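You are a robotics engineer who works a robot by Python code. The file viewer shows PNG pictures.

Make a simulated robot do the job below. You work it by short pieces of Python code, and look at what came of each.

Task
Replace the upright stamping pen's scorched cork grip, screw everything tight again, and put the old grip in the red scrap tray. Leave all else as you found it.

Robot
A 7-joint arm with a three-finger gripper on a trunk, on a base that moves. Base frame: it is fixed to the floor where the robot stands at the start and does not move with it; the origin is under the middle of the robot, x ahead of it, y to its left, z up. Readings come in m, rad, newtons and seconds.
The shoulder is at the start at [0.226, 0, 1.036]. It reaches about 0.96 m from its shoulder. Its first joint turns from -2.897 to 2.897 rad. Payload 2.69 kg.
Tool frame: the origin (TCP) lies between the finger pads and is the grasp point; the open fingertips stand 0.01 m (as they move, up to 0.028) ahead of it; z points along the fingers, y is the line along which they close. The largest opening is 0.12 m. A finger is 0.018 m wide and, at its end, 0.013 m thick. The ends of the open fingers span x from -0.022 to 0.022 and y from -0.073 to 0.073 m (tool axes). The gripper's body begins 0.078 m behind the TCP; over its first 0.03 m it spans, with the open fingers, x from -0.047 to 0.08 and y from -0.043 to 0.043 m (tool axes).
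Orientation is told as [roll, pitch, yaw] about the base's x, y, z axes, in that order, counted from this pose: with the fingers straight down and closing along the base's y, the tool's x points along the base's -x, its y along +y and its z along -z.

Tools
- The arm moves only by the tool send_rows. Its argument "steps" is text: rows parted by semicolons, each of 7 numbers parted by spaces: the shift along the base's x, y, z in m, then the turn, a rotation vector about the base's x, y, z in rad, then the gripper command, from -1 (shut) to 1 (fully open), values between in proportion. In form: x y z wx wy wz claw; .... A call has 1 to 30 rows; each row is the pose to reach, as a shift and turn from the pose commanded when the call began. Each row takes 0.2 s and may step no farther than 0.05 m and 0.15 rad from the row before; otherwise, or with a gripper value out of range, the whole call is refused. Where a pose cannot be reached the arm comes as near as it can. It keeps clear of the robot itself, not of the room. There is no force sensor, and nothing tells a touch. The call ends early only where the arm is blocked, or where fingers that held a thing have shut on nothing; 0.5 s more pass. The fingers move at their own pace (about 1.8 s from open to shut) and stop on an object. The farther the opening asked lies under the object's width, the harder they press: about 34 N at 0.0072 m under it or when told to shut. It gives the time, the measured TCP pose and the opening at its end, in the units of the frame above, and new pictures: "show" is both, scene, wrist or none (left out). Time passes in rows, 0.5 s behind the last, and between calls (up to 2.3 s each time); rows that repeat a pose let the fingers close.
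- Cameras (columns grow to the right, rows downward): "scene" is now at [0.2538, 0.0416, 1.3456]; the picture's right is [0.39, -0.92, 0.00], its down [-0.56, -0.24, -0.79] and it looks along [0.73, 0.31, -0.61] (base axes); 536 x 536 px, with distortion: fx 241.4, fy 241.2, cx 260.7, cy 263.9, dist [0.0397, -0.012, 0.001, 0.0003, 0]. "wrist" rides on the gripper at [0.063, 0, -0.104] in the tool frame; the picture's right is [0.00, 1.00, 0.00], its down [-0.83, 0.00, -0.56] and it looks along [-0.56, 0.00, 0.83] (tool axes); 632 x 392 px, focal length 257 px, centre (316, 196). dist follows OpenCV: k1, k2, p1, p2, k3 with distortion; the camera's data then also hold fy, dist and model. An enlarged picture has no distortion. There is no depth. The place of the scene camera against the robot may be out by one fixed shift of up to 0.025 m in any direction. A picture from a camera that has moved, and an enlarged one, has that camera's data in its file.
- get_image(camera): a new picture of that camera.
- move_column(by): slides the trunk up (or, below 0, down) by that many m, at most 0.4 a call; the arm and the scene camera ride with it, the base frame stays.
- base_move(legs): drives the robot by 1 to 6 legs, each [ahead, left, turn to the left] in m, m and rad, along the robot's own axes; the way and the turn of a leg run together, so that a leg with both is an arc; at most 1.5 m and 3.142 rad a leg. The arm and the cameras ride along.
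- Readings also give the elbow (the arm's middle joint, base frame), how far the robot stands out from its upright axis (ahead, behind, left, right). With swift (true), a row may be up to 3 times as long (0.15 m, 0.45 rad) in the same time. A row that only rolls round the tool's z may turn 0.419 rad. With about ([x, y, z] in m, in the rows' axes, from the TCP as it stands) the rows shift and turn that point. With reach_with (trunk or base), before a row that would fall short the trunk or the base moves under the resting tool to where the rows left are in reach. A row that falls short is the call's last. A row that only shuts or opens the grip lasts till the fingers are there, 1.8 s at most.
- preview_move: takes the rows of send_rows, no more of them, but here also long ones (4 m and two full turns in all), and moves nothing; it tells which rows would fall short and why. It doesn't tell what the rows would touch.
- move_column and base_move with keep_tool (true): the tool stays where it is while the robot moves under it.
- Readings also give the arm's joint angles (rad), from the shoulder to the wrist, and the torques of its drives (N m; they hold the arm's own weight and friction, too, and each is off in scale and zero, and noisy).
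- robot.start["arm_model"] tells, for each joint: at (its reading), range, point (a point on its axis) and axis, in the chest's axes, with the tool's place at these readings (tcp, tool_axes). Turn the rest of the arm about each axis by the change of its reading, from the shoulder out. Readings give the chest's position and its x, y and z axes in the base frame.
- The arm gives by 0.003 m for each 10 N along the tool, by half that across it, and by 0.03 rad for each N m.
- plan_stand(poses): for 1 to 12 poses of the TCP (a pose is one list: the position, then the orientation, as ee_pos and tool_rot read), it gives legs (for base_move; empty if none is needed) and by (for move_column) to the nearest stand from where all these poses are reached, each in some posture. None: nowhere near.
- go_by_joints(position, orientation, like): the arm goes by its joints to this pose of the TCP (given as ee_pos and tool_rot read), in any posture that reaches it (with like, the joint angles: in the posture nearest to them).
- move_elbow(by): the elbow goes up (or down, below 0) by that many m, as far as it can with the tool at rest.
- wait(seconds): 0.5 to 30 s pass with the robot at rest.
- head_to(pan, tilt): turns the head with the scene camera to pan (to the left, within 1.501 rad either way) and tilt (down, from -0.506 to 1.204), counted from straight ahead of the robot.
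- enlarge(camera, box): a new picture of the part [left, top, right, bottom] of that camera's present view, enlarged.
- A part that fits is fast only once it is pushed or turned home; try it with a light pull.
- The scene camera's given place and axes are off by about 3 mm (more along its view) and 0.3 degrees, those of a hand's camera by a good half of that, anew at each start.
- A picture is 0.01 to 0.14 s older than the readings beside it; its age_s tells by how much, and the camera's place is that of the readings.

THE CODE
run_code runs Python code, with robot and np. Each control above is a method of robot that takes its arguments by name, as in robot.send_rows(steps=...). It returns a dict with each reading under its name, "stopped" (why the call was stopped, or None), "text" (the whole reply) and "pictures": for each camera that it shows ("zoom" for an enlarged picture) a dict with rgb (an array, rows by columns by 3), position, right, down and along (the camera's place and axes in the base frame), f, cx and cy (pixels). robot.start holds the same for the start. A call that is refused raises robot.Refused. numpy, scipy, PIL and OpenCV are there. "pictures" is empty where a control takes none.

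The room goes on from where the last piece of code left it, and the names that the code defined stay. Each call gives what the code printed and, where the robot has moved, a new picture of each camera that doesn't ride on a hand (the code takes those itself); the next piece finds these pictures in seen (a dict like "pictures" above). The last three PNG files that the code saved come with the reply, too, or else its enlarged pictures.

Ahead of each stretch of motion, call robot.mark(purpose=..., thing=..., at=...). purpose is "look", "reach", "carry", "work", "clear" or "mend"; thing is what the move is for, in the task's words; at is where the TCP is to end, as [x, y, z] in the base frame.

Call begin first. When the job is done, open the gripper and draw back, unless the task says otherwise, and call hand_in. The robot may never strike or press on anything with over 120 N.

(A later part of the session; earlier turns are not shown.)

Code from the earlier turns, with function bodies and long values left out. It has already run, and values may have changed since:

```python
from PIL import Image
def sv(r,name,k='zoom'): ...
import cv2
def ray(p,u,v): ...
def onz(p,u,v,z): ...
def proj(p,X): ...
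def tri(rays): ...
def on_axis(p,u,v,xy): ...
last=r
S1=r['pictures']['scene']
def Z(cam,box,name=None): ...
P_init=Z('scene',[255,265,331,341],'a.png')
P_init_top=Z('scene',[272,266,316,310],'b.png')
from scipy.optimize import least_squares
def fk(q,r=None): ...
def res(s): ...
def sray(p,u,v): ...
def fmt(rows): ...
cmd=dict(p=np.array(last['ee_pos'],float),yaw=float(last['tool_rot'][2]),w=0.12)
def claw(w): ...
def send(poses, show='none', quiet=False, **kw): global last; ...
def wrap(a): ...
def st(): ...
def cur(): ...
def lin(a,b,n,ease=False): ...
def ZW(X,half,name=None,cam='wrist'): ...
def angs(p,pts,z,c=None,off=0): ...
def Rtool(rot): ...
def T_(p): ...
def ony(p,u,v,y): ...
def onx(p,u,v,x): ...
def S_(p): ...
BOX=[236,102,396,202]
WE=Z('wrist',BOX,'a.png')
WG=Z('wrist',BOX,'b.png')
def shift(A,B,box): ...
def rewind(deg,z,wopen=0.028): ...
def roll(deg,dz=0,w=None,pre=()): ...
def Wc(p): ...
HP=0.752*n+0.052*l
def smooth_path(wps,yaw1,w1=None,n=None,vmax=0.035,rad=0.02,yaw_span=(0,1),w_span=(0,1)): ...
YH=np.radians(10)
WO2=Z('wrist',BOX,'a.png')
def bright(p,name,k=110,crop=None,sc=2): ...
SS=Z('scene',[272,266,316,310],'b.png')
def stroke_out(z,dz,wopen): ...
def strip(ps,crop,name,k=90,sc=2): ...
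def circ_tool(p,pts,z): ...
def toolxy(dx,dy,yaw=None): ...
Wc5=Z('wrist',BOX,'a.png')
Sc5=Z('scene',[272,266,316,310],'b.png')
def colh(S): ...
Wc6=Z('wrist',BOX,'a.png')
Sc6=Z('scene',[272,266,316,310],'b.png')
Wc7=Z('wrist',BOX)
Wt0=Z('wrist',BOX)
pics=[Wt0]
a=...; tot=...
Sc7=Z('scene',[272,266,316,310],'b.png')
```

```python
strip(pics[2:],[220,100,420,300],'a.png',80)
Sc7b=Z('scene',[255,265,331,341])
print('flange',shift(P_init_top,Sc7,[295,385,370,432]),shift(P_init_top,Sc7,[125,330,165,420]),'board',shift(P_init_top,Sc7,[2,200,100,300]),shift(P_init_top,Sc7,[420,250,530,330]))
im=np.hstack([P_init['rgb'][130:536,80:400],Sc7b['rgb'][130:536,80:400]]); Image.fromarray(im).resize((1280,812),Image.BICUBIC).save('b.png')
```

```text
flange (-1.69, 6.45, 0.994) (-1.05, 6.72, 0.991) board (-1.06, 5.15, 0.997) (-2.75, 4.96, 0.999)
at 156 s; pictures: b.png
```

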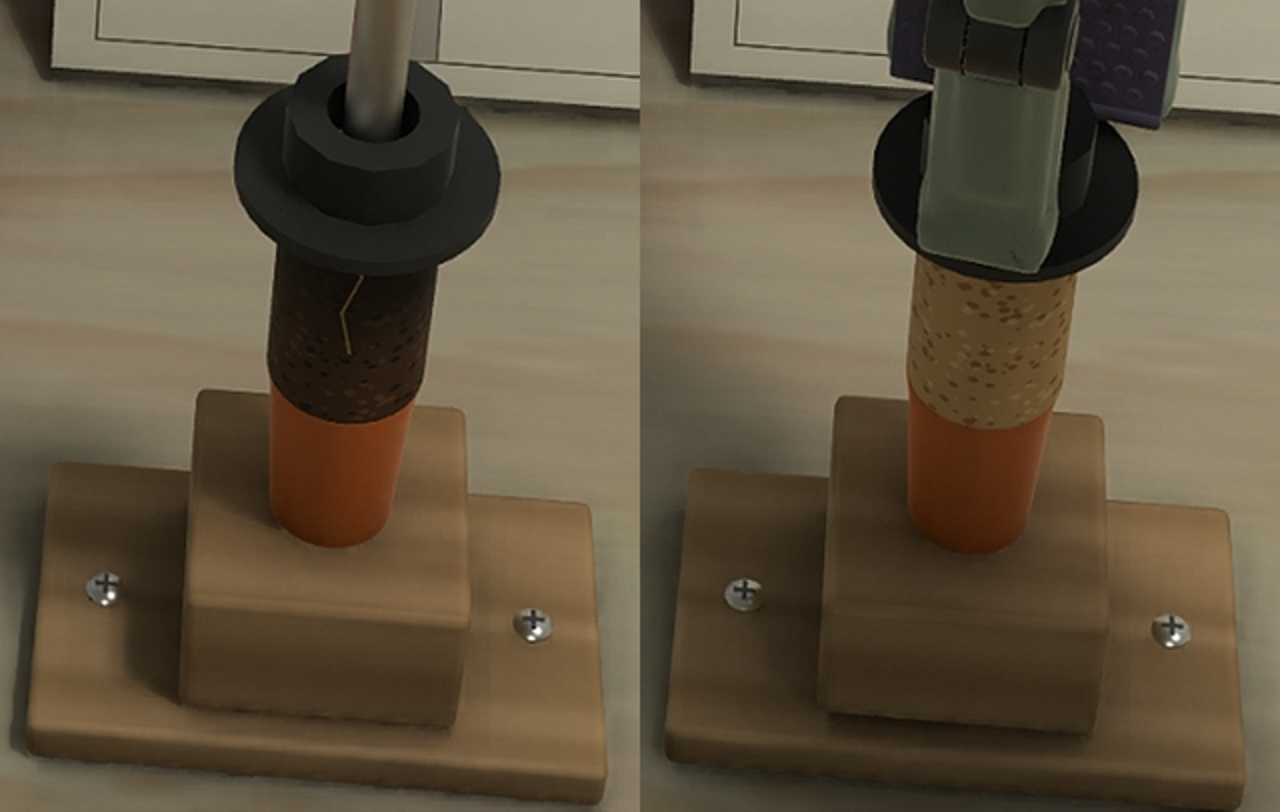

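View /workdir/runs/start0/a.png

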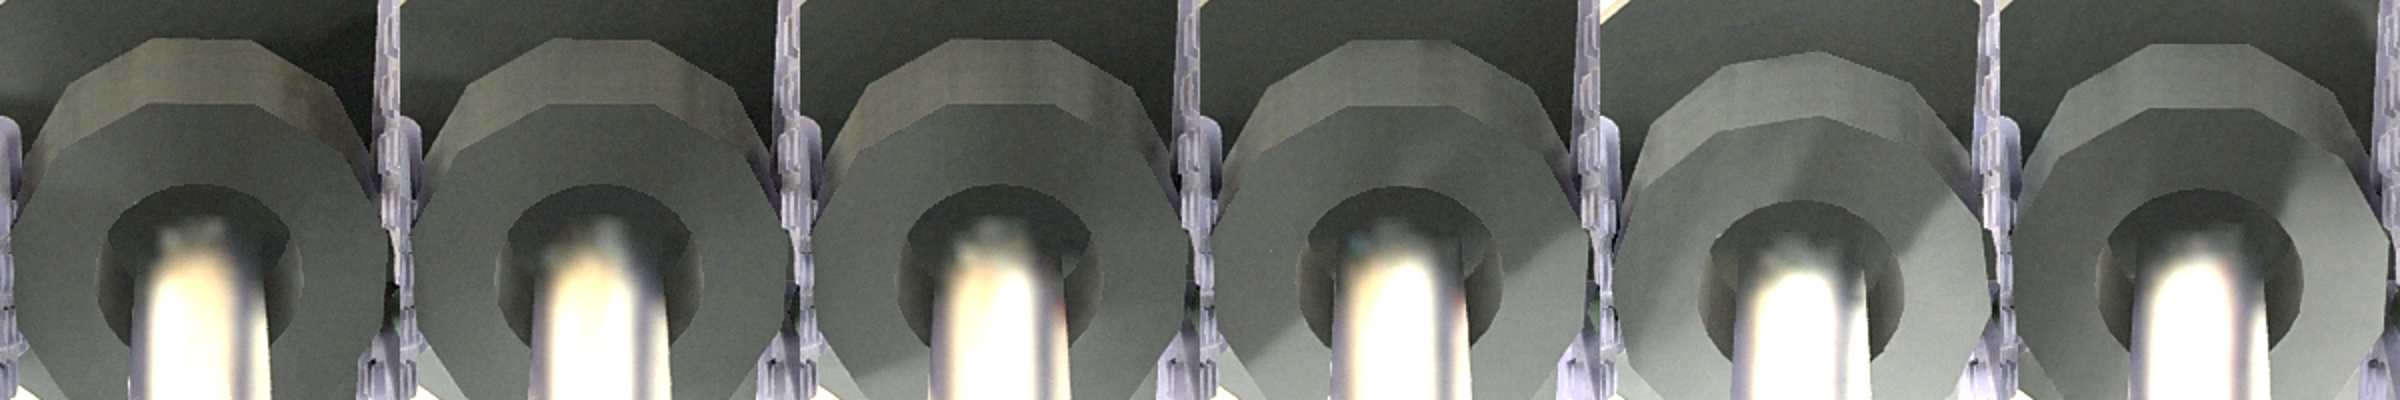

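```python
a=cur(); b=a+np.array([0,0,0,np.radians(-13),0]); send(lin(a,b,2))
pics.append(Z('wrist',BOX))
strip(pics[-3:],[200,60,440,340],'a.png',80)
```

```text
t 156.8 cmd [0.7887 0.194  0.9721] -1.693 | ee [0.7901, 0.1951, 0.9724] d [1.4 1.1 0.3] rot [-0.003, 0.001, -1.69] dyaw 0.003 w 0.0259
   q [0.75, 1.937, -1.356, 1.936, -1.15, 1.627, -0.216] tau [1.84, 14.1, 9.62, -4.1, 0.28, -0.15, 0.22] trunk [-0.613, 0.0]
at 157 s; pictures: scene, a.png
```

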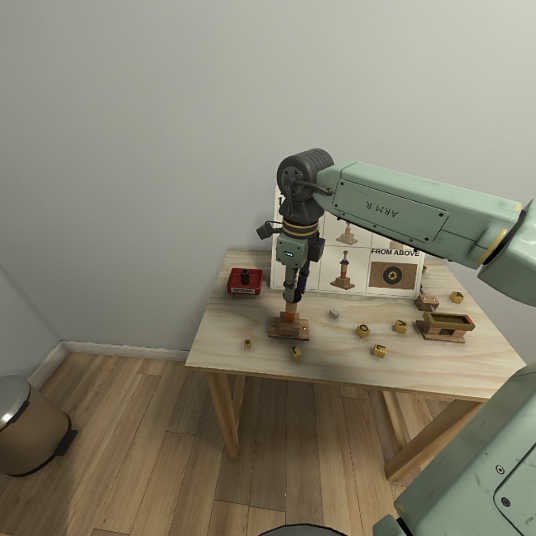

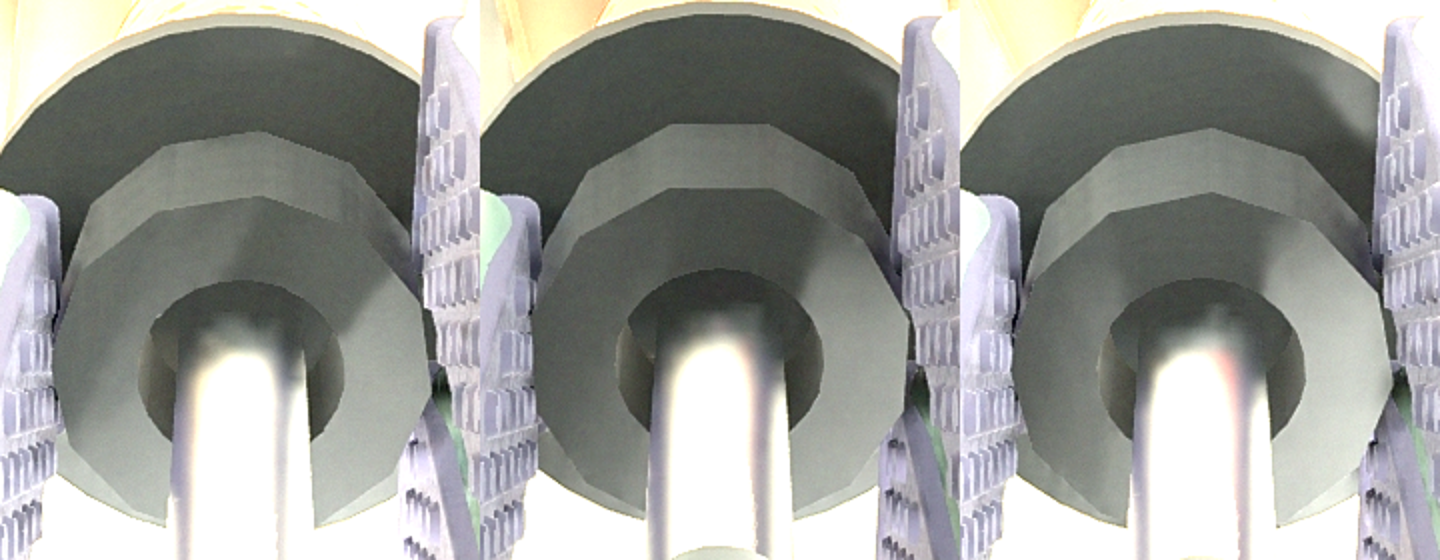

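```python
robot.mark(purpose='clear',thing='black collar of the stamping pen',at=[0.789,0.194,1.04])
a=cur(); a[4]=0.038
send([a])
robot.mark(purpose='reach',thing='star head of the stamping pen',at=[HP[0],HP[1],0.852])
P=smooth_path([[*a[:2],1.045],[*HP,1.02],[*HP,0.8535]],YH,rad=[0.022,0.04],vmax=0.042,yaw_span=(0,0.93))
r=send(P)
Wh1=Z('wrist',BOX,'a.png'); print(shift(WO2,Wh1,[260,170,385,315]))
```

```text
t 157.5 cmd [0.7887 0.194  0.9721] -1.693 | ee [0.79, 0.1952, 0.9724] d [1.3 1.2 0.3] rot [0.0, 0.003, -1.69] dyaw 0.003 w 0.0382
   q [0.75, 1.937, -1.358, 1.936, -1.15, 1.627, -0.215] tau [1.09, 13.47, 9.84, -4.81, 0.1, -0.04, 0.05] trunk [-0.613, 0.0]
t 160.6 cmd [0.7045 0.2686 0.8535] 0.175 | ee [0.7036, 0.2688, 0.8533] d [-0.9  0.2 -0.2] rot [-0.003, 0.005, 0.175] dyaw 0.000 w 0.0382
   q [0.555, 1.62, -1.445, 2.197, -1.454, 1.646, -1.669] tau [1.87, 13.32, 9.99, -1.31, 0.05, -0.17, 0.08] trunk [-0.613, 0.0]
(-5.33, -9.73, 0.95)
at 161 s; pictures: scene, a.png
```

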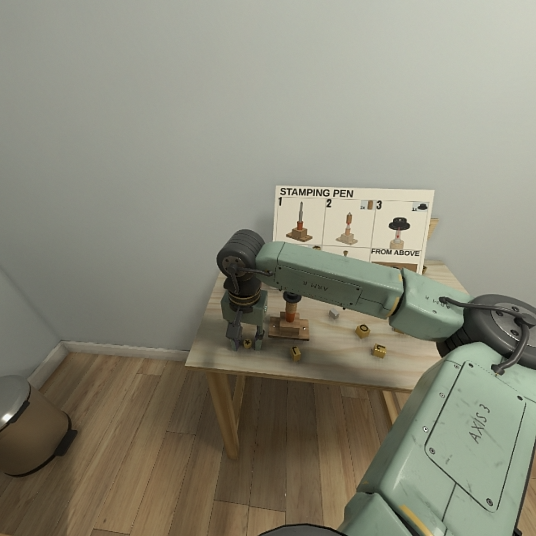

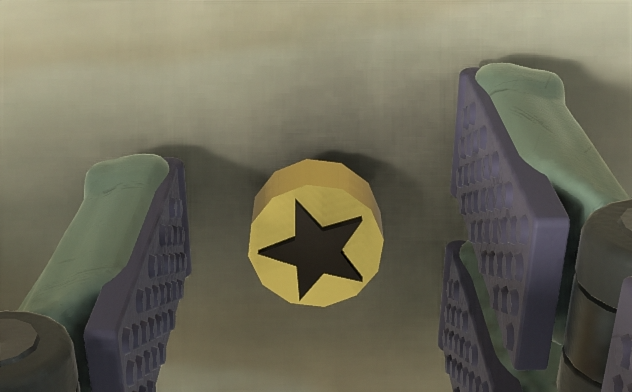

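```python
print(last['elbow'])
a=cur(); b=a.copy(); b[:2]+=toolxy(0,-0.0007); b[2]-=0.0015; b[4]=0.028; c=b.copy(); c[4]=0
send([b,c])
Wh2=Z('wrist',BOX); print(shift(WO2,Wh2,[260,170,385,315]))
robot.mark(purpose='carry',thing='star head of the stamping pen',at=[0.789,0.194,1.018])
A0=np.array([0.7892,0.1937])
P=smooth_path([[*c[:2],1.04],[*A0,1.055],[*A0,1.034]],YH,rad=[0.05,0.015],vmax=0.042)
e=P[-1].copy(); e[2]=1.0275
r=send(P+lin(P[-1],e,2))
Wh3=Z('wrist',BOX,'a.png')
Sh3=Z('scene',[272,258,316,302],'b.png')
```

```text
[0.6982, -0.0905, 1.0605]
t 161.7 cmd [0.7047 0.2679 0.852 ] 0.175 | ee [0.704, 0.268, 0.852] d [-0.7  0.1 -0. ] rot [-0.001, 0.003, 0.173] dyaw -0.002 w 0.0181
   q [0.559, 1.616, -1.449, 2.199, -1.457, 1.642, -1.669] tau [1.56, 13.61, 10.26, -1.45, 0.13, -0.08, -0.01] trunk [-0.613, 0.0]
(-0.16, -3.76, 0.996)
t 164.7 cmd [0.7892 0.1937 1.0275] 0.175 | ee [0.7895, 0.1944, 1.027] d [ 0.3  0.7 -0.5] rot [-0.001, 0.004, 0.171] dyaw -0.004 w 0.0181
   q [0.693, 1.871, -1.189, 1.847, -1.161, 1.84, -2.047] tau [1.81, 14.52, 9.52, -3.71, 0.16, -0.18, 0.03] trunk [-0.613, 0.0]
at 165 s; pictures: scene, a.png, b.png
```

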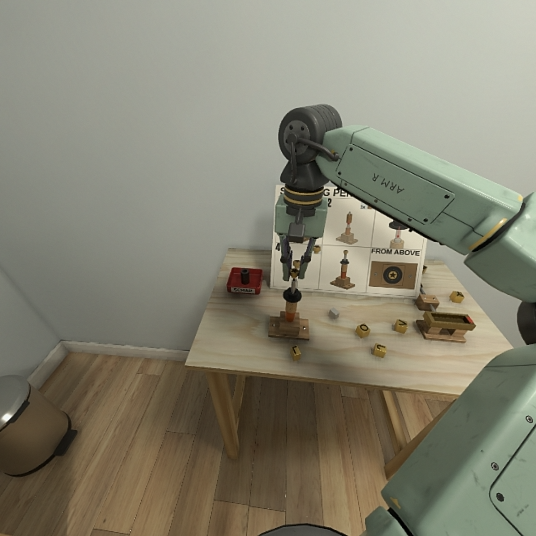

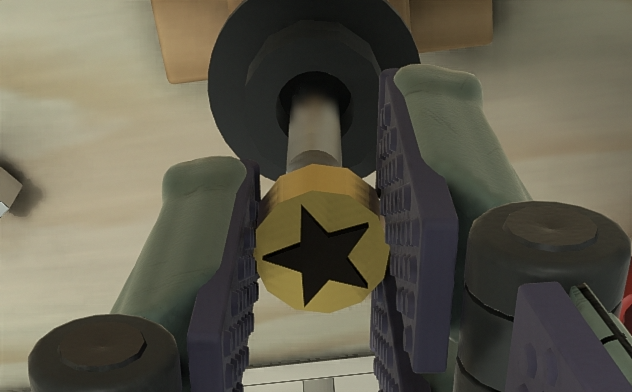

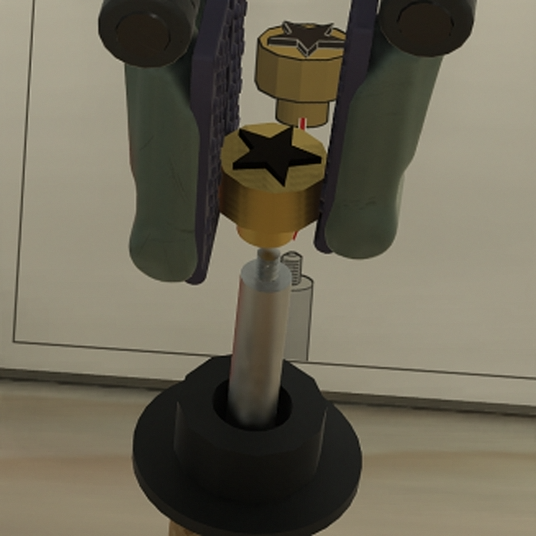

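```python
def head_offset(Ws,Ss,star_s,bore_s,boretop_w,star_w):
    # reference: tight state (P_init_top, WE)
    Xb=onz(S_(P_init_top),253,307,0.9527); Xs0=on_axis(S_(P_init_top),274.4,102.2,Xb[:2])[0]
    ts0=onx(T_(WE),320.8,260.4,-0.0004); tb0=onz(T_(WE),319,93,ts0[2]+Xs0[2]-0.9527)
    ts=onx(T_(Ws),*star_w,-0.0004); Rr=Rtool([0,0,cmd['yaw']])
    def f(d):
        a=(proj(S_(Ss),Xs0+d)-proj(S_(Ss),Xb))-(np.array(star_s)-bore_s)
        b=proj(T_(Ws),tb0+(ts-ts0)-Rr.T@d)-boretop_w
        return np.r_[a,b]
    s=least_squares(f,np.zeros(3),x_scale=1e-3); return s.x*1000,s.fun
print(shift(WE,Wh3,[275,80,365,112]), shift(WO2,Wh3,[260,190,385,315]))
A={'rgb':np.vstack([Sh3['rgb'][97:],np.zeros((97,536,3),np.uint8)])}
sb=shift(P_init_top,A,[130,260,370,430]); print(sb)
strip([WE,WG,Wh3],[230,30,410,200],'a.png',110,3)
print(head_offset(Wh3,Sh3,(273.8,151.6),(253+sb[0],307+97+sb[1]),(313.5,71.5),(321.2,255.3)))
```

```text
(-4.71, -21.26, 0.972) (0.11, -3.53, 0.848)
(0.19, 0.47, 0.986)
(array([-0.1957,  1.0006, 10.3239]), array([ 0.0559,  0.0046, -0.0604,  0.0038]))
at 165 s; pictures: a.png
```

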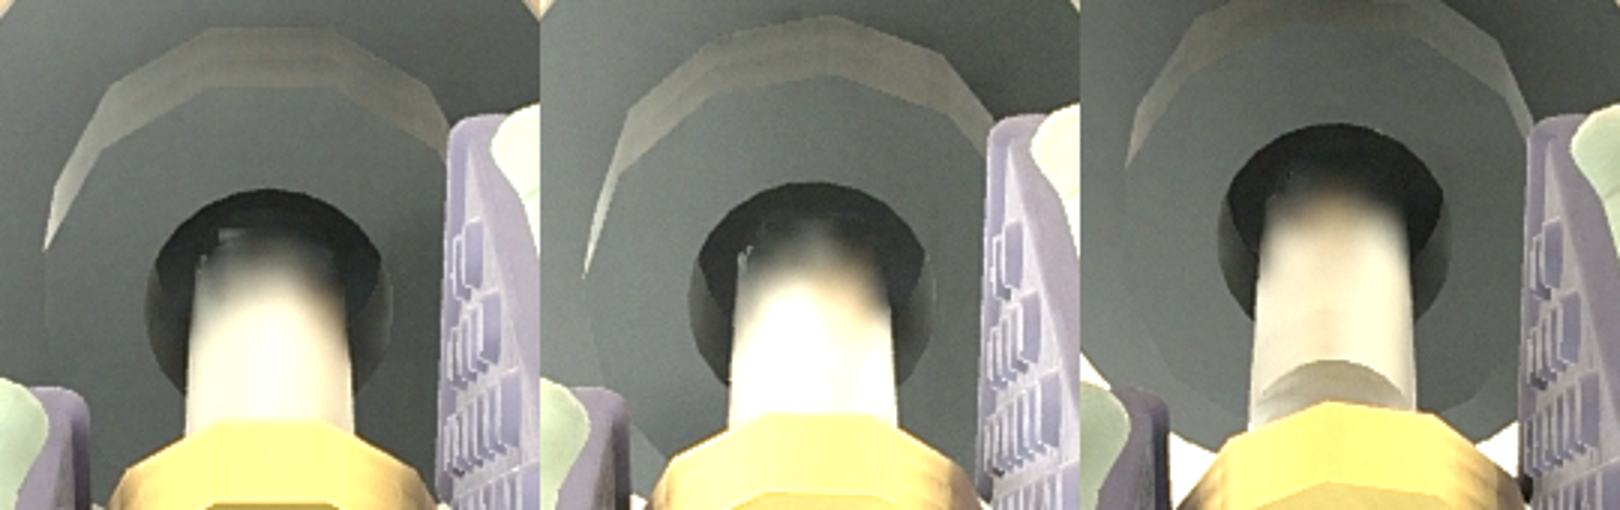

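```python
a=cur(); b=a+np.array([0.0002,-0.0009,-0.0032,0,0])
send(lin(a,b,2))
def meas():
    Wn=Z('wrist',BOX,'a.png'); Sn=Z('scene',[272,258,316,302],'b.png')
    s1=shift(Sh3,Sn,[222,120,325,225]); s2=shift(Sh3,Sn,[130,360,370,510]); w1=shift(Wh3,Wn,[272,58,358,90]); w2=shift(Wh3,Wn,[260,190,385,312])
    print(s1,s2,w1,w2)
    print(head_offset(Wn,Sn,(273.8+s1[0],151.6+s1[1]),(253.2+s2[0],404.5+s2[1]),(314+w1[0],71.5+w1[1]),(321.2+w2[0],255.3+w2[1])))
    return Wn,Sn
Wh4,Sh4=meas()
```

```text
t 165.6 cmd [0.7894 0.1928 1.0243] 0.175 | ee [0.7895, 0.1945, 1.0243] d [0.1 1.7 0. ] rot [-0.001, 0.004, 0.171] dyaw -0.004 w 0.0181
   q [0.695, 1.866, -1.192, 1.852, -1.166, 1.834, -2.047] tau [1.17, 13.96, 9.52, -3.64, 0.05, -0.14, 0.03] trunk [-0.613, 0.0]
(4.02, 14.12, 0.951) (-0.18, 0.06, 1.0) (4.94, 4.44, 0.981) (0.01, 0.02, 1.0)
(array([0.1147, 0.0804, 7.3348]), array([ 0.0962,  0.0091, -0.1023,  0.0053]))
at 166 s; pictures: scene, a.png, b.png
```

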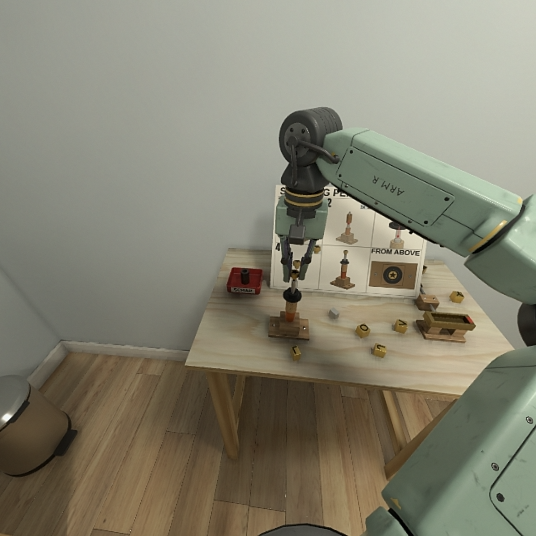

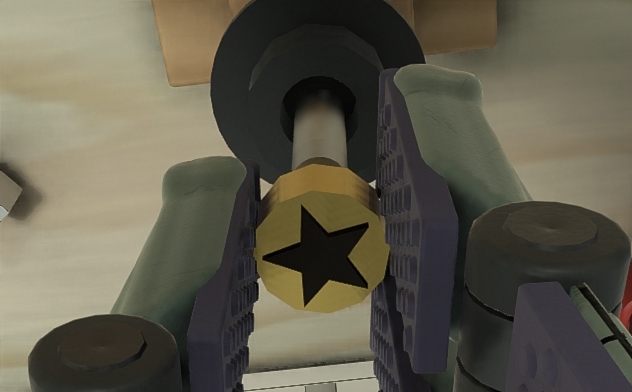

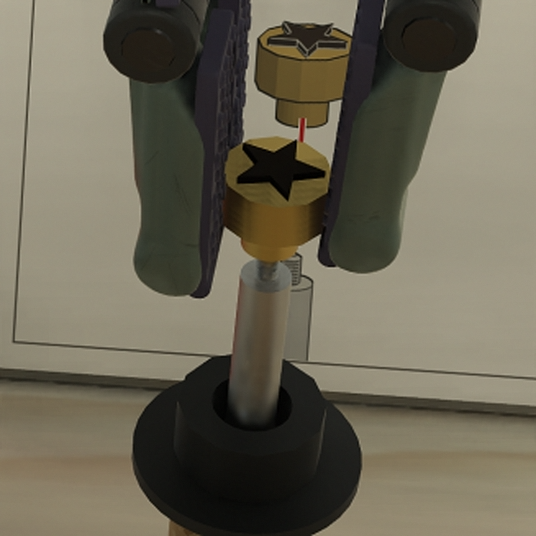

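```python
a=cur(); b=a+np.array([-0.0001,0,-0.0066,0,0])
send(lin(a,b,3))
Wh5,Sh5=meas()
```

```text
t 166.3 cmd [0.7893 0.1928 1.0177] 0.175 | ee [0.7895, 0.194, 1.0202] d [0.2 1.2 2.5] rot [-0.002, 0.002, 0.171] dyaw -0.004 w 0.0181
   q [0.698, 1.861, -1.197, 1.862, -1.173, 1.829, -2.044] tau [1.21, 13.59, 8.24, -3.43, 0.17, 0.23, -0.06] trunk [-0.613, 0.0]
(4.41, 25.0, 0.51) (-0.01, 0.2, 1.0) (6.06, 13.44, 0.991) (0.05, 0.01, 0.998)
(array([-0.997 , -0.3595,  5.9766]), array([-0.1473, -0.0143,  0.1563, -0.0077]))
at 166 s; pictures: scene, a.png, b.png
```

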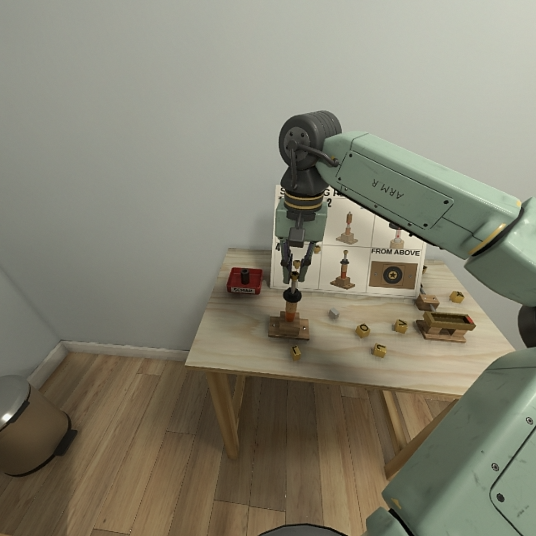

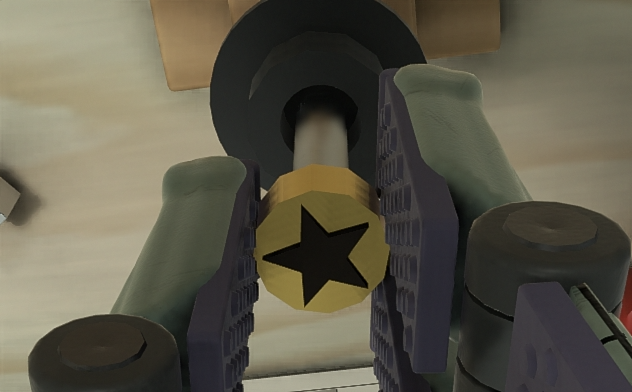

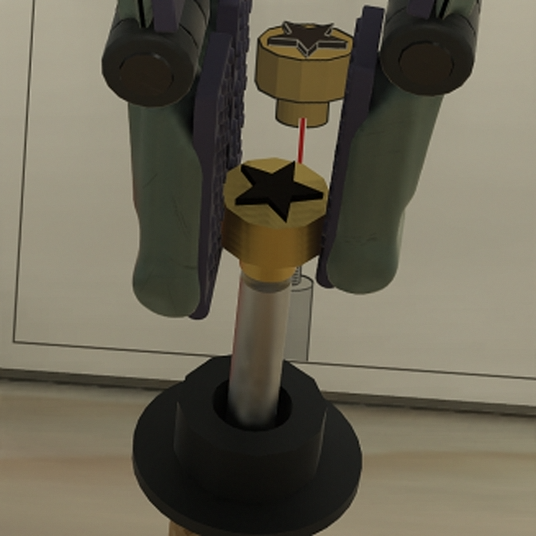

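```python
robot.mark(purpose='work',thing='star head of the stamping pen',at=[0.789,0.194,1.016])
a=cur(); b=a.copy(); b[:4]=[0.7890,0.1935,1.0171,np.radians(-274)]
send(lin(a,b,14))
Wh6=Z('wrist',BOX,'a.png')
print('bore',shift(Wh5,Wh6,[275,72,365,104]),'star in hand',shift(Wh5,Wh6,[260,190,385,312]))
rewind(300,1.0178,0.028)
Sh7=Z('scene',[272,266,316,310],'b.png')
def gap(S):
    c=shift(P_init_top,S,[130,330,370,425]); k=shift(P_init_top,S,[236,160,295,205]); print('collar',c,'neck',k,'gap px',c[1]-k[1])
gap(Sh7)
A={'rgb':np.vstack([Sh5['rgb'][97:],np.zeros((97,536,3),np.uint8)])}; gap(A)
```

```text
t 169.5 cmd [0.789  0.1935 1.0171] -4.782 | ee [0.7898, 0.1937, 1.0181] d [0.8 0.2 1. ] rot [-0.004, -0.003, 1.504] dyaw 0.003 w 0.0181
   q [0.77, 2.056, -1.325, 1.866, -1.038, 1.637, 2.813] tau [1.39, 11.91, 7.96, -3.29, 0.76, 0.12, -0.02] trunk [-0.613, 0.0]
bore (0.57, -0.01, 0.978) star in hand (-0.22, 1.18, 0.954)
t 173.3 cmd [0.789  0.1935 1.0178] 0.454 | ee [0.7898, 0.194, 1.0171] d [ 0.8  0.5 -0.7] rot [0.003, -0.001, 0.456] dyaw 0.002 w 0.0276
   q [0.703, 1.864, -1.206, 1.866, -1.171, 1.812, -2.332] tau [1.15, 14.28, 9.3, -3.93, 0.05, -0.02, -0.05] trunk [-0.613, 0.0]
collar (-0.18, 3.01, 0.98) neck (0.34, -4.52, 0.726) gap px 7.529999999999999
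collar (0.27, 0.59, 0.979) neck (-1.12, 11.4, 0.709) gap px -10.81
at 173 s; pictures: scene, a.png, b.png
```

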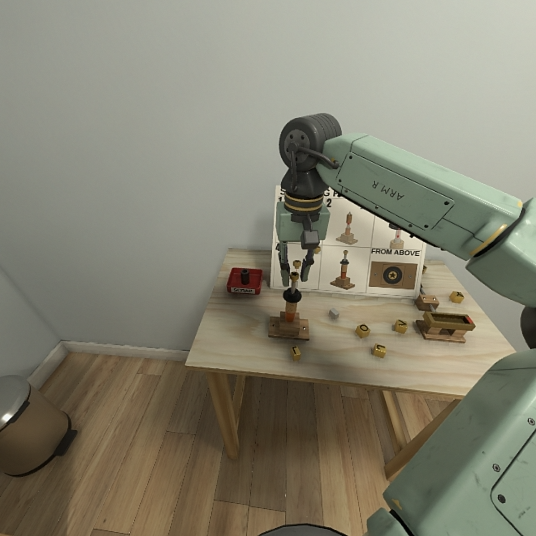

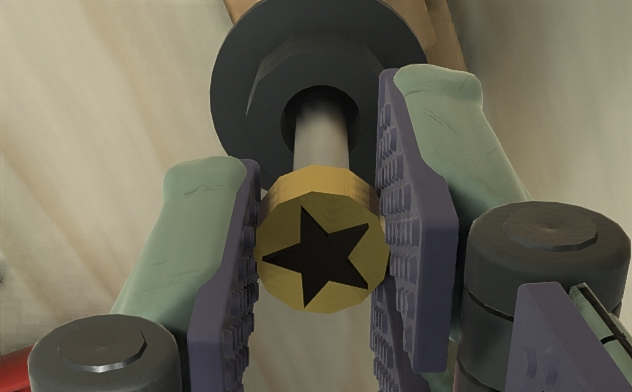

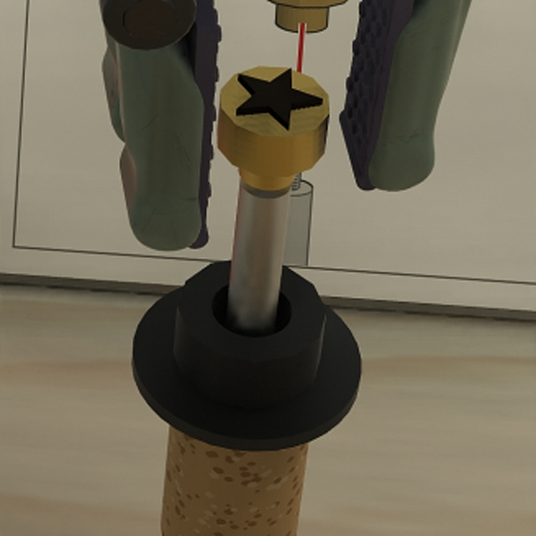

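```python
roll(-300,dz=-0.0010,w=0)
rewind(330,1.0172,0.028)
roll(-330,dz=-0.0009,w=0)
rewind(300,1.0168,0.028)
Sh8=Z('scene',[272,266,316,310],'b.png'); gap(Sh8)
A=np.hstack([S['rgb'][40:280,190:350] for S in (P_init_top,Sh7,Sh8)])
Image.fromarray(A).resize((1440,720),Image.BICUBIC).save('a.png')
```

```text
t 177.4 cmd [0.789  0.1935 1.0168] -4.782 | ee [0.79, 0.196, 1.0175] d [1.  2.5 0.7] rot [0.0, -0.006, 1.498] dyaw -0.003 w 0.0179
   q [0.752, 2.0, -1.293, 1.869, -1.077, 1.681, 2.848] tau [2.45, 12.51, 8.0, -3.83, 0.27, 0.79, -0.03] trunk [-0.613, 0.0]
t 181.6 cmd [0.789  0.1935 1.0172] 0.977 | ee [0.7887, 0.1946, 1.0167] d [-0.3  1.1 -0.5] rot [0.004, -0.001, 0.98] dyaw 0.003 w 0.0275
   q [0.684, 1.815, -1.171, 1.869, -1.203, 1.862, -2.833] tau [0.95, 14.14, 10.09, -3.91, 0.15, 0.04, 0.04] trunk [-0.613, 0.0]
t 185.7 cmd [0.789  0.1935 1.0163] -4.782 | ee [0.7897, 0.195, 1.0175] d [0.7 1.5 1.2] rot [-0.001, -0.001, 1.494] dyaw -0.007 w 0.018
   q [0.759, 2.025, -1.312, 1.868, -1.061, 1.663, 2.838] tau [2.04, 12.9, 7.79, -4.54, 0.03, -0.15, 0.01] trunk [-0.613, 0.0]
t 189.3 cmd [0.789  0.1935 1.0168] 0.454 | ee [0.7893, 0.1949, 1.018] d [0.3 1.4 1.2] rot [0.001, -0.002, 0.456] dyaw 0.002 w 0.0276
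   q [0.696, 1.843, -1.189, 1.869, -1.185, 1.836, -2.323] tau [1.24, 14.22, 9.65, -3.25, 0.22, 0.03, 0.07] trunk [-0.613, 0.0]
collar (-0.02, -0.59, 0.979) neck (-0.2, -2.06, 0.77) gap px 1.4700000000000002
at 189 s; pictures: scene, b.png, a.png
```

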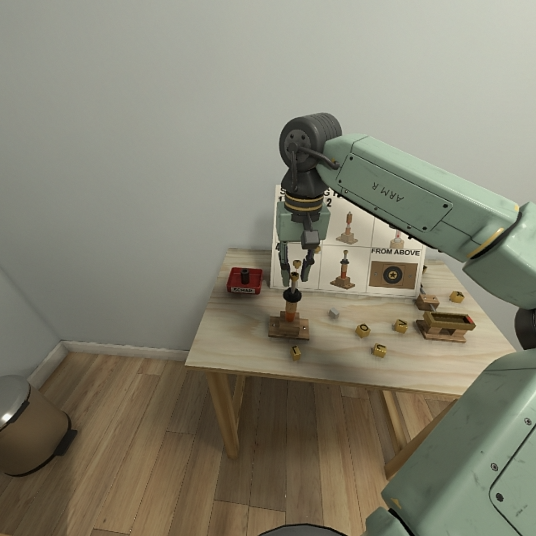

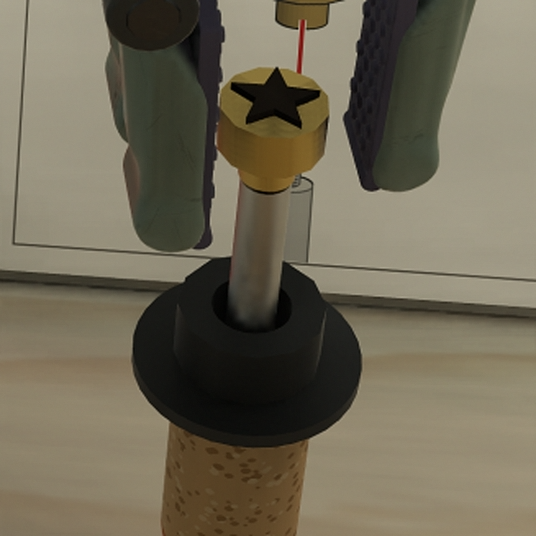

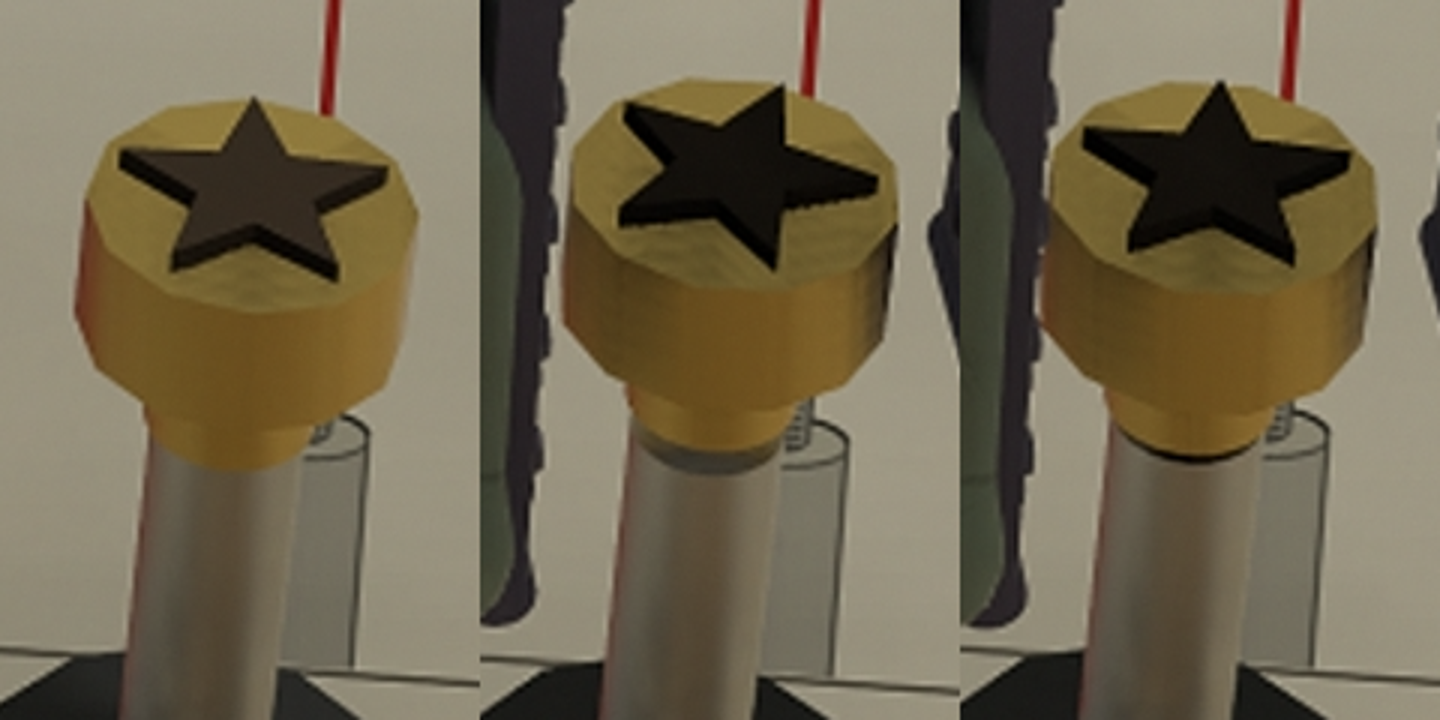

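```python
roll(-300,dz=-0.0007,w=0)
Wh9=Z('wrist',BOX,'c.png')
rewind(300,1.0164,0.028)
Sh9=Z('scene',[272,266,316,310]); gap(Sh9)
A=np.hstack([S['rgb'][40:280,190:350] for S in (P_init_top,Sh8,Sh9)])
Image.fromarray(A).resize((1440,720),Image.BICUBIC).save('a.png')
```

```text
t 193.2 cmd [0.789  0.1935 1.0161] -4.782 | ee [0.7896, 0.1949, 1.0173] d [0.6 1.4 1.2] rot [-0.004, -0.001, 1.499] dyaw -0.002 w 0.0181
   q [0.763, 2.028, -1.312, 1.873, -1.061, 1.656, 2.834] tau [2.03, 13.03, 7.82, -3.82, 0.76, 0.55, 0.08] trunk [-0.613, 0.0]
t 196.8 cmd [0.789  0.1935 1.0164] 0.454 | ee [0.7903, 0.1928, 1.0168] d [ 1.3 -0.7  0.4] rot [0.003, 0.0, 0.453] dyaw -0.001 w 0.0276
   q [0.7, 1.845, -1.194, 1.869, -1.185, 1.831, -2.323] tau [1.64, 14.87, 10.02, -3.65, 0.11, -0.02, 0.05] trunk [-0.613, 0.0]
collar (-0.42, 3.14, 0.978) neck (-0.52, 2.27, 0.918) gap px 0.8700000000000001
at 197 s; pictures: scene, c.png, a.png
```

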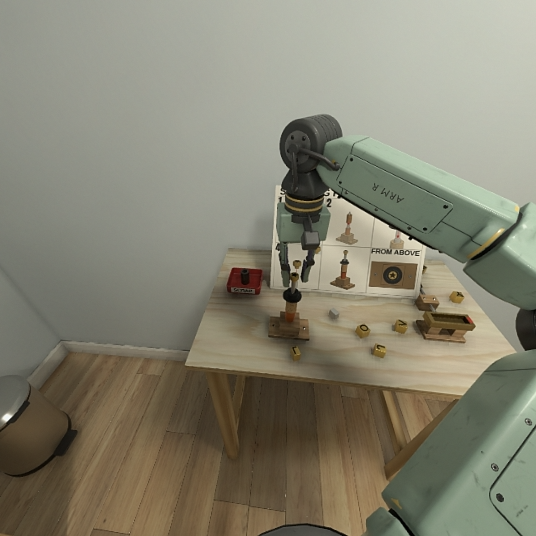

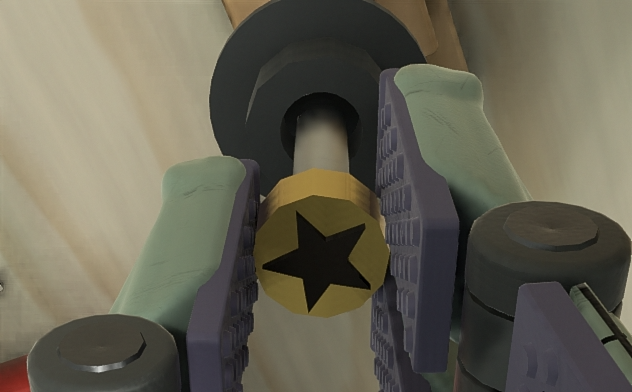

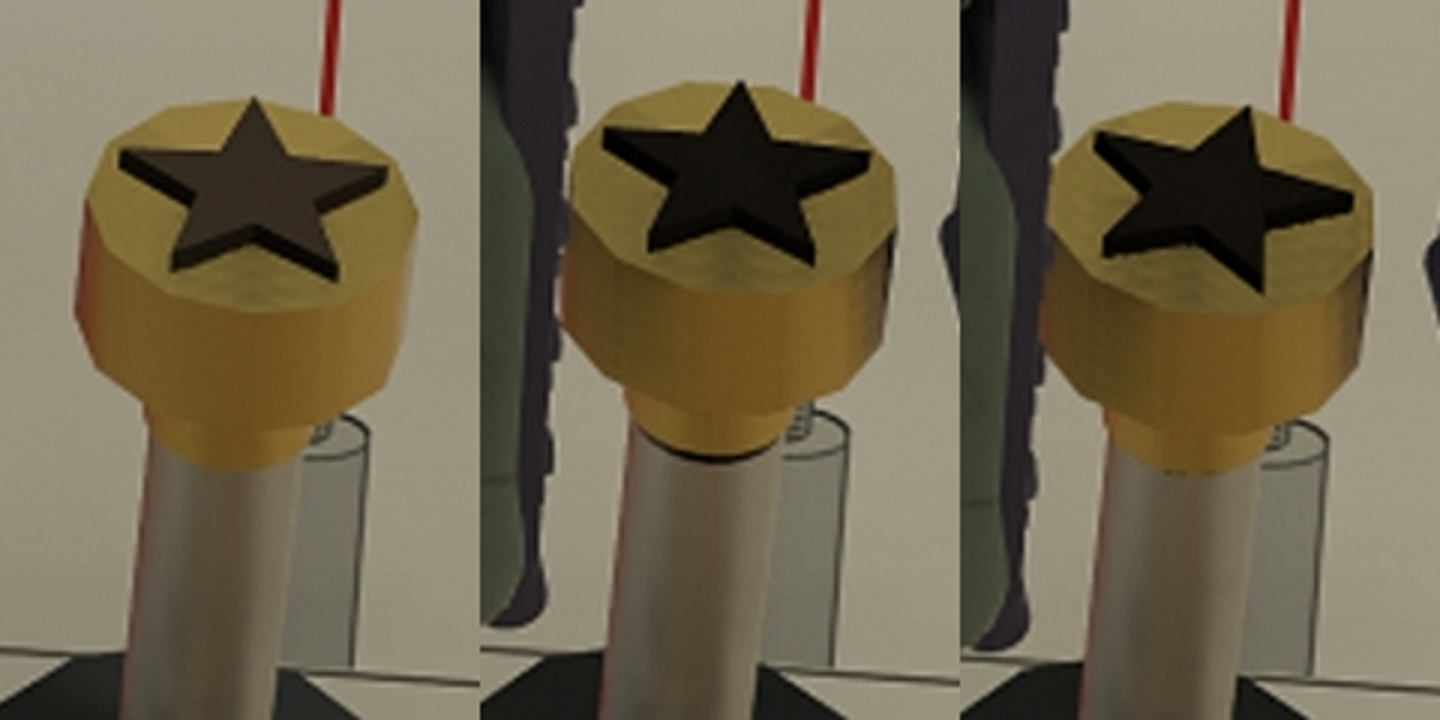

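```python
def star_ang(p):
    g=p['rgb'].astype(float); m=(g[...,0]<48).astype(np.uint8)
    roi=np.zeros_like(m); cv2.ellipse(roi,(321,259),(63,59),0,0,360,1,-1)
    k,lab=cv2.connectedComponents(m*roi); vs,us=np.nonzero(lab==lab[259,321])
    P=T_(p); d=P['along'][None]+((us-P['cx'])/P['f'])[:,None]*P['right']+((vs-P['cy'])/P['f'])[:,None]*P['down']
    X=P['position']+d*((0.0145-P['position'][2])/d[:,2])[:,None]
    z=-X[:,0]+1j*X[:,1]; z-=z.mean()
    return np.degrees(np.angle((z**5).sum()))/5   # CCW from above, relative to the hand
w72=lambda a:(a+36)%72-36
print('at first (world)',w72(star_ang(WE)-268))
a=cur(); a[4]=0; send([a],quiet=True)
pics=[Z('wrist',BOX)]; s0=star_ang(pics[0]); tot=0
for stp in [80]+[23]*9:
    a=cur(); b=a+np.array([0,0,-0.000002*stp,np.radians(-stp),0]); send(lin(a,b,int(np.ceil(stp/23))),quiet=True); tot+=stp
    pics.append(Z('wrist',BOX)); s=star_ang(pics[-1]); t7=last['joint torques'][6]
    print(tot,'slip %.1f'%w72(s-s0),'world %.1f'%w72(s+np.degrees(cmd['yaw'])),'t7',t7,'w',last['width'])
    if abs(w72(s-s0))>5 or last['stopped']: break
strip([pics[0]]+pics[-2:],[200,60,440,340],'a.png',200)
```

```text
at first (world) 17.040516794459336
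80 slip 0.0 world -6.5 t7 0.01 w 0.0177
103 slip -0.3 world -29.8 t7 0.11 w 0.0177
126 slip -0.2 world 19.3 t7 0.03 w 0.0177
149 slip -0.4 world -4.0 t7 0.11 w 0.0177
172 slip -0.4 world -26.9 t7 0.04 w 0.0177
195 slip -0.4 world 22.1 t7 0.05 w 0.0177
218 slip -0.2 world -0.8 t7 0.09 w 0.0177
241 slip 14.6 world -8.9 t7 0.23 w 0.0177
at 203 s; pictures: scene, a.png
```

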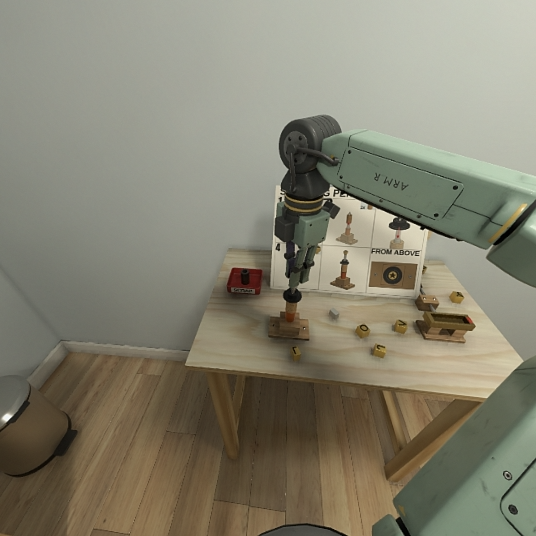

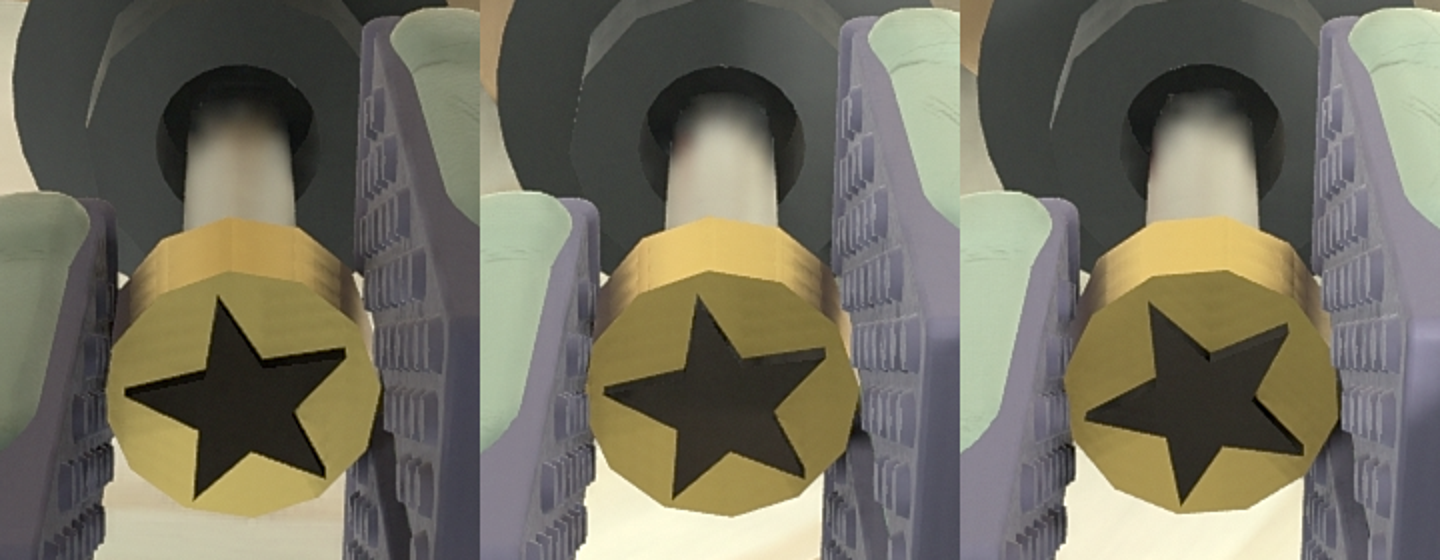

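```python
print('world angle at thread start',w72(star_ang(Wh5)+10))
a=cur(); b=a+np.array([0,0,0,np.radians(-25),0]); send(lin(a,b,3))
pics.append(Z('wrist',BOX)); s=star_ang(pics[-1])
print('slip %.1f'%w72(s-s0),'world %.1f'%w72(s+np.degrees(cmd['yaw'])))
strip(pics[-3:],[200,60,440,340],'a.png',200)
```

```text
world angle at thread start -6.608113250634251
t 204.0 cmd [0.789  0.1935 1.0159] -4.189 | ee [0.7895, 0.1937, 1.0159] d [ 0.5  0.2 -0. ] rot [-0.001, 0.0, 2.097] dyaw 0.003 w 0.0177
   q [0.749, 1.99, -1.292, 1.869, -1.086, 1.691, 2.255] tau [1.59, 14.0, 8.77, -4.26, 0.43, 0.66, 0.13] trunk [-0.613, 0.0]
slip -32.2 world -8.8
at 204 s; pictures: scene, a.png
```

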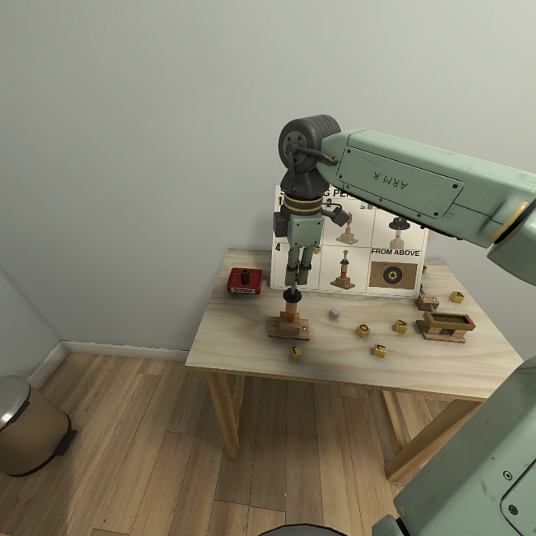

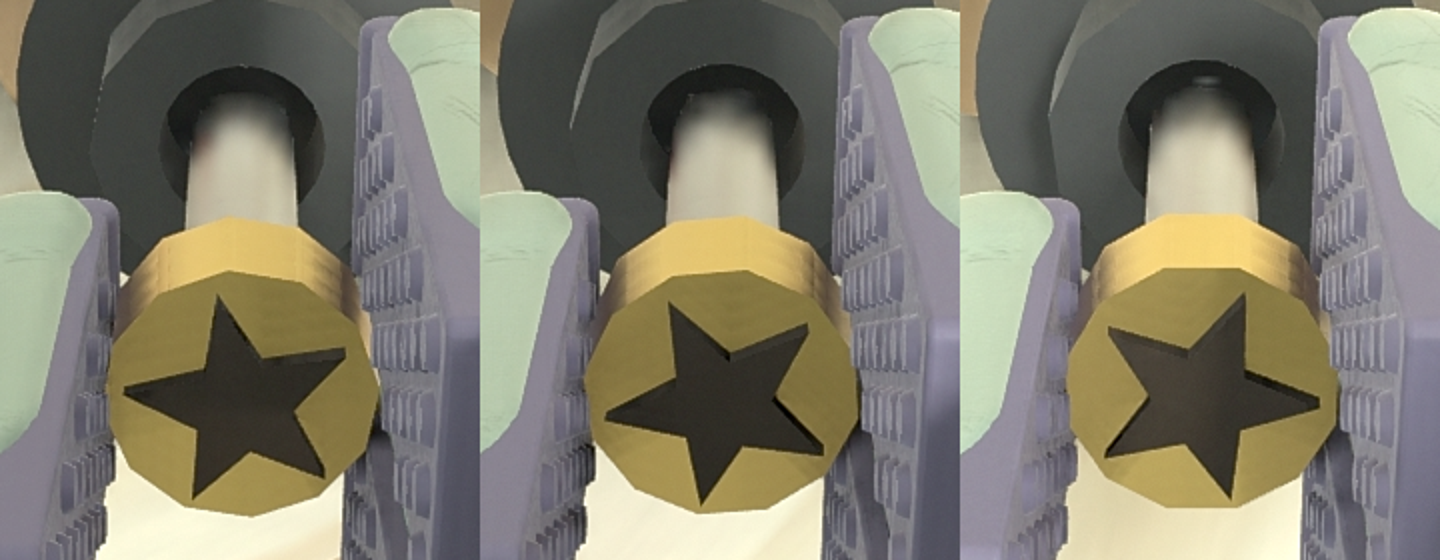

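```python
Wp0=Z('wrist',BOX)
a=cur(); b=a+np.array([0,0,0.0035,0,0]); send([b])
Wp1=Z('wrist',BOX,'a.png')
print('bore',shift(Wp0,Wp1,[275,75,365,110]),'star in hand',shift(Wp0,Wp1,[260,190,385,312]))
```

```text
t 204.3 cmd [0.789  0.1935 1.0194] -4.189 | ee [0.7895, 0.1936, 1.0159] d [ 0.5  0.1 -3.5] rot [-0.001, 0.0, 2.095] dyaw 0.001 w 0.0177
   q [0.75, 1.99, -1.29, 1.871, -1.084, 1.689, 2.255] tau [2.79, 15.16, 11.54, -5.91, 0.08, 0.82, 0.17] trunk [-0.613, 0.0]
bore (-0.17, -0.19, 0.998) star in hand (0.03, 0.07, 0.999)
at 204 s; pictures: scene, a.png
```

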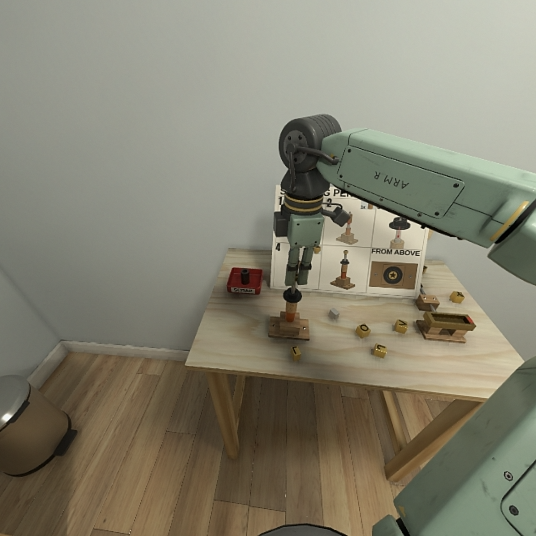

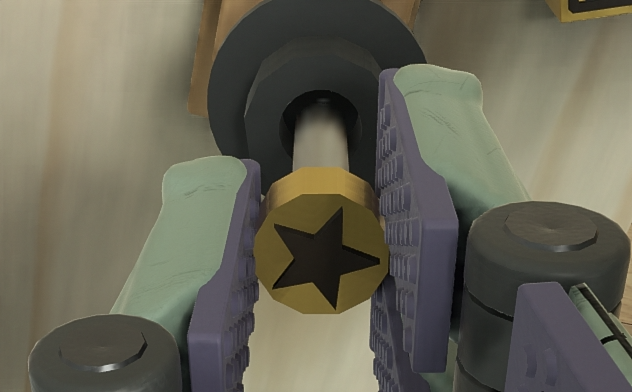

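```python
END=[0.76,0.0,1.09]
robot.mark(purpose='clear',thing='stamping pen',at=END)
a=cur(); a[4]=0.036; send([a],quiet=True)
P=smooth_path([[*a[:2],1.085],END],cmd['yaw']+0.6,0.12,rad=0.03,vmax=0.045)
r=send(P)
F1=Z('scene',[272,266,316,310]); gap(F1)
Image.fromarray(np.hstack([P_init_top['rgb'][:,100:400],F1['rgb'][:,100:400]])).resize((1200,1072),Image.BICUBIC).save('a.png')
F2=Z('scene',[215,255,335,375],'b.png')
F0=robot.get_image(camera='scene')['pictures']['scene']
Image.fromarray(np.vstack([S1['rgb'][175:400,175:500],F0['rgb'][175:400,175:500]])).resize((975,1350),Image.BICUBIC).save('c.png')
```

```text
t 207.3 cmd [0.76 0.   1.09] -3.589 | ee [0.7592, -0.0008, 1.091] d [-0.8 -0.8  1. ] rot [-0.005, 0.0, 2.696] dyaw 0.002 w 0.12
   q [1.218, 1.948, -1.044, 1.861, -1.026, 1.916, 1.288] tau [0.85, 13.61, 8.78, -5.19, 0.05, -0.01, 0.06] trunk [-0.613, 0.0]
collar (-0.11, 2.22, 0.983) neck (-0.21, 2.04, 0.991) gap px 0.18000000000000016
at 207 s; pictures: scene, a.png, b.png, c.png
```

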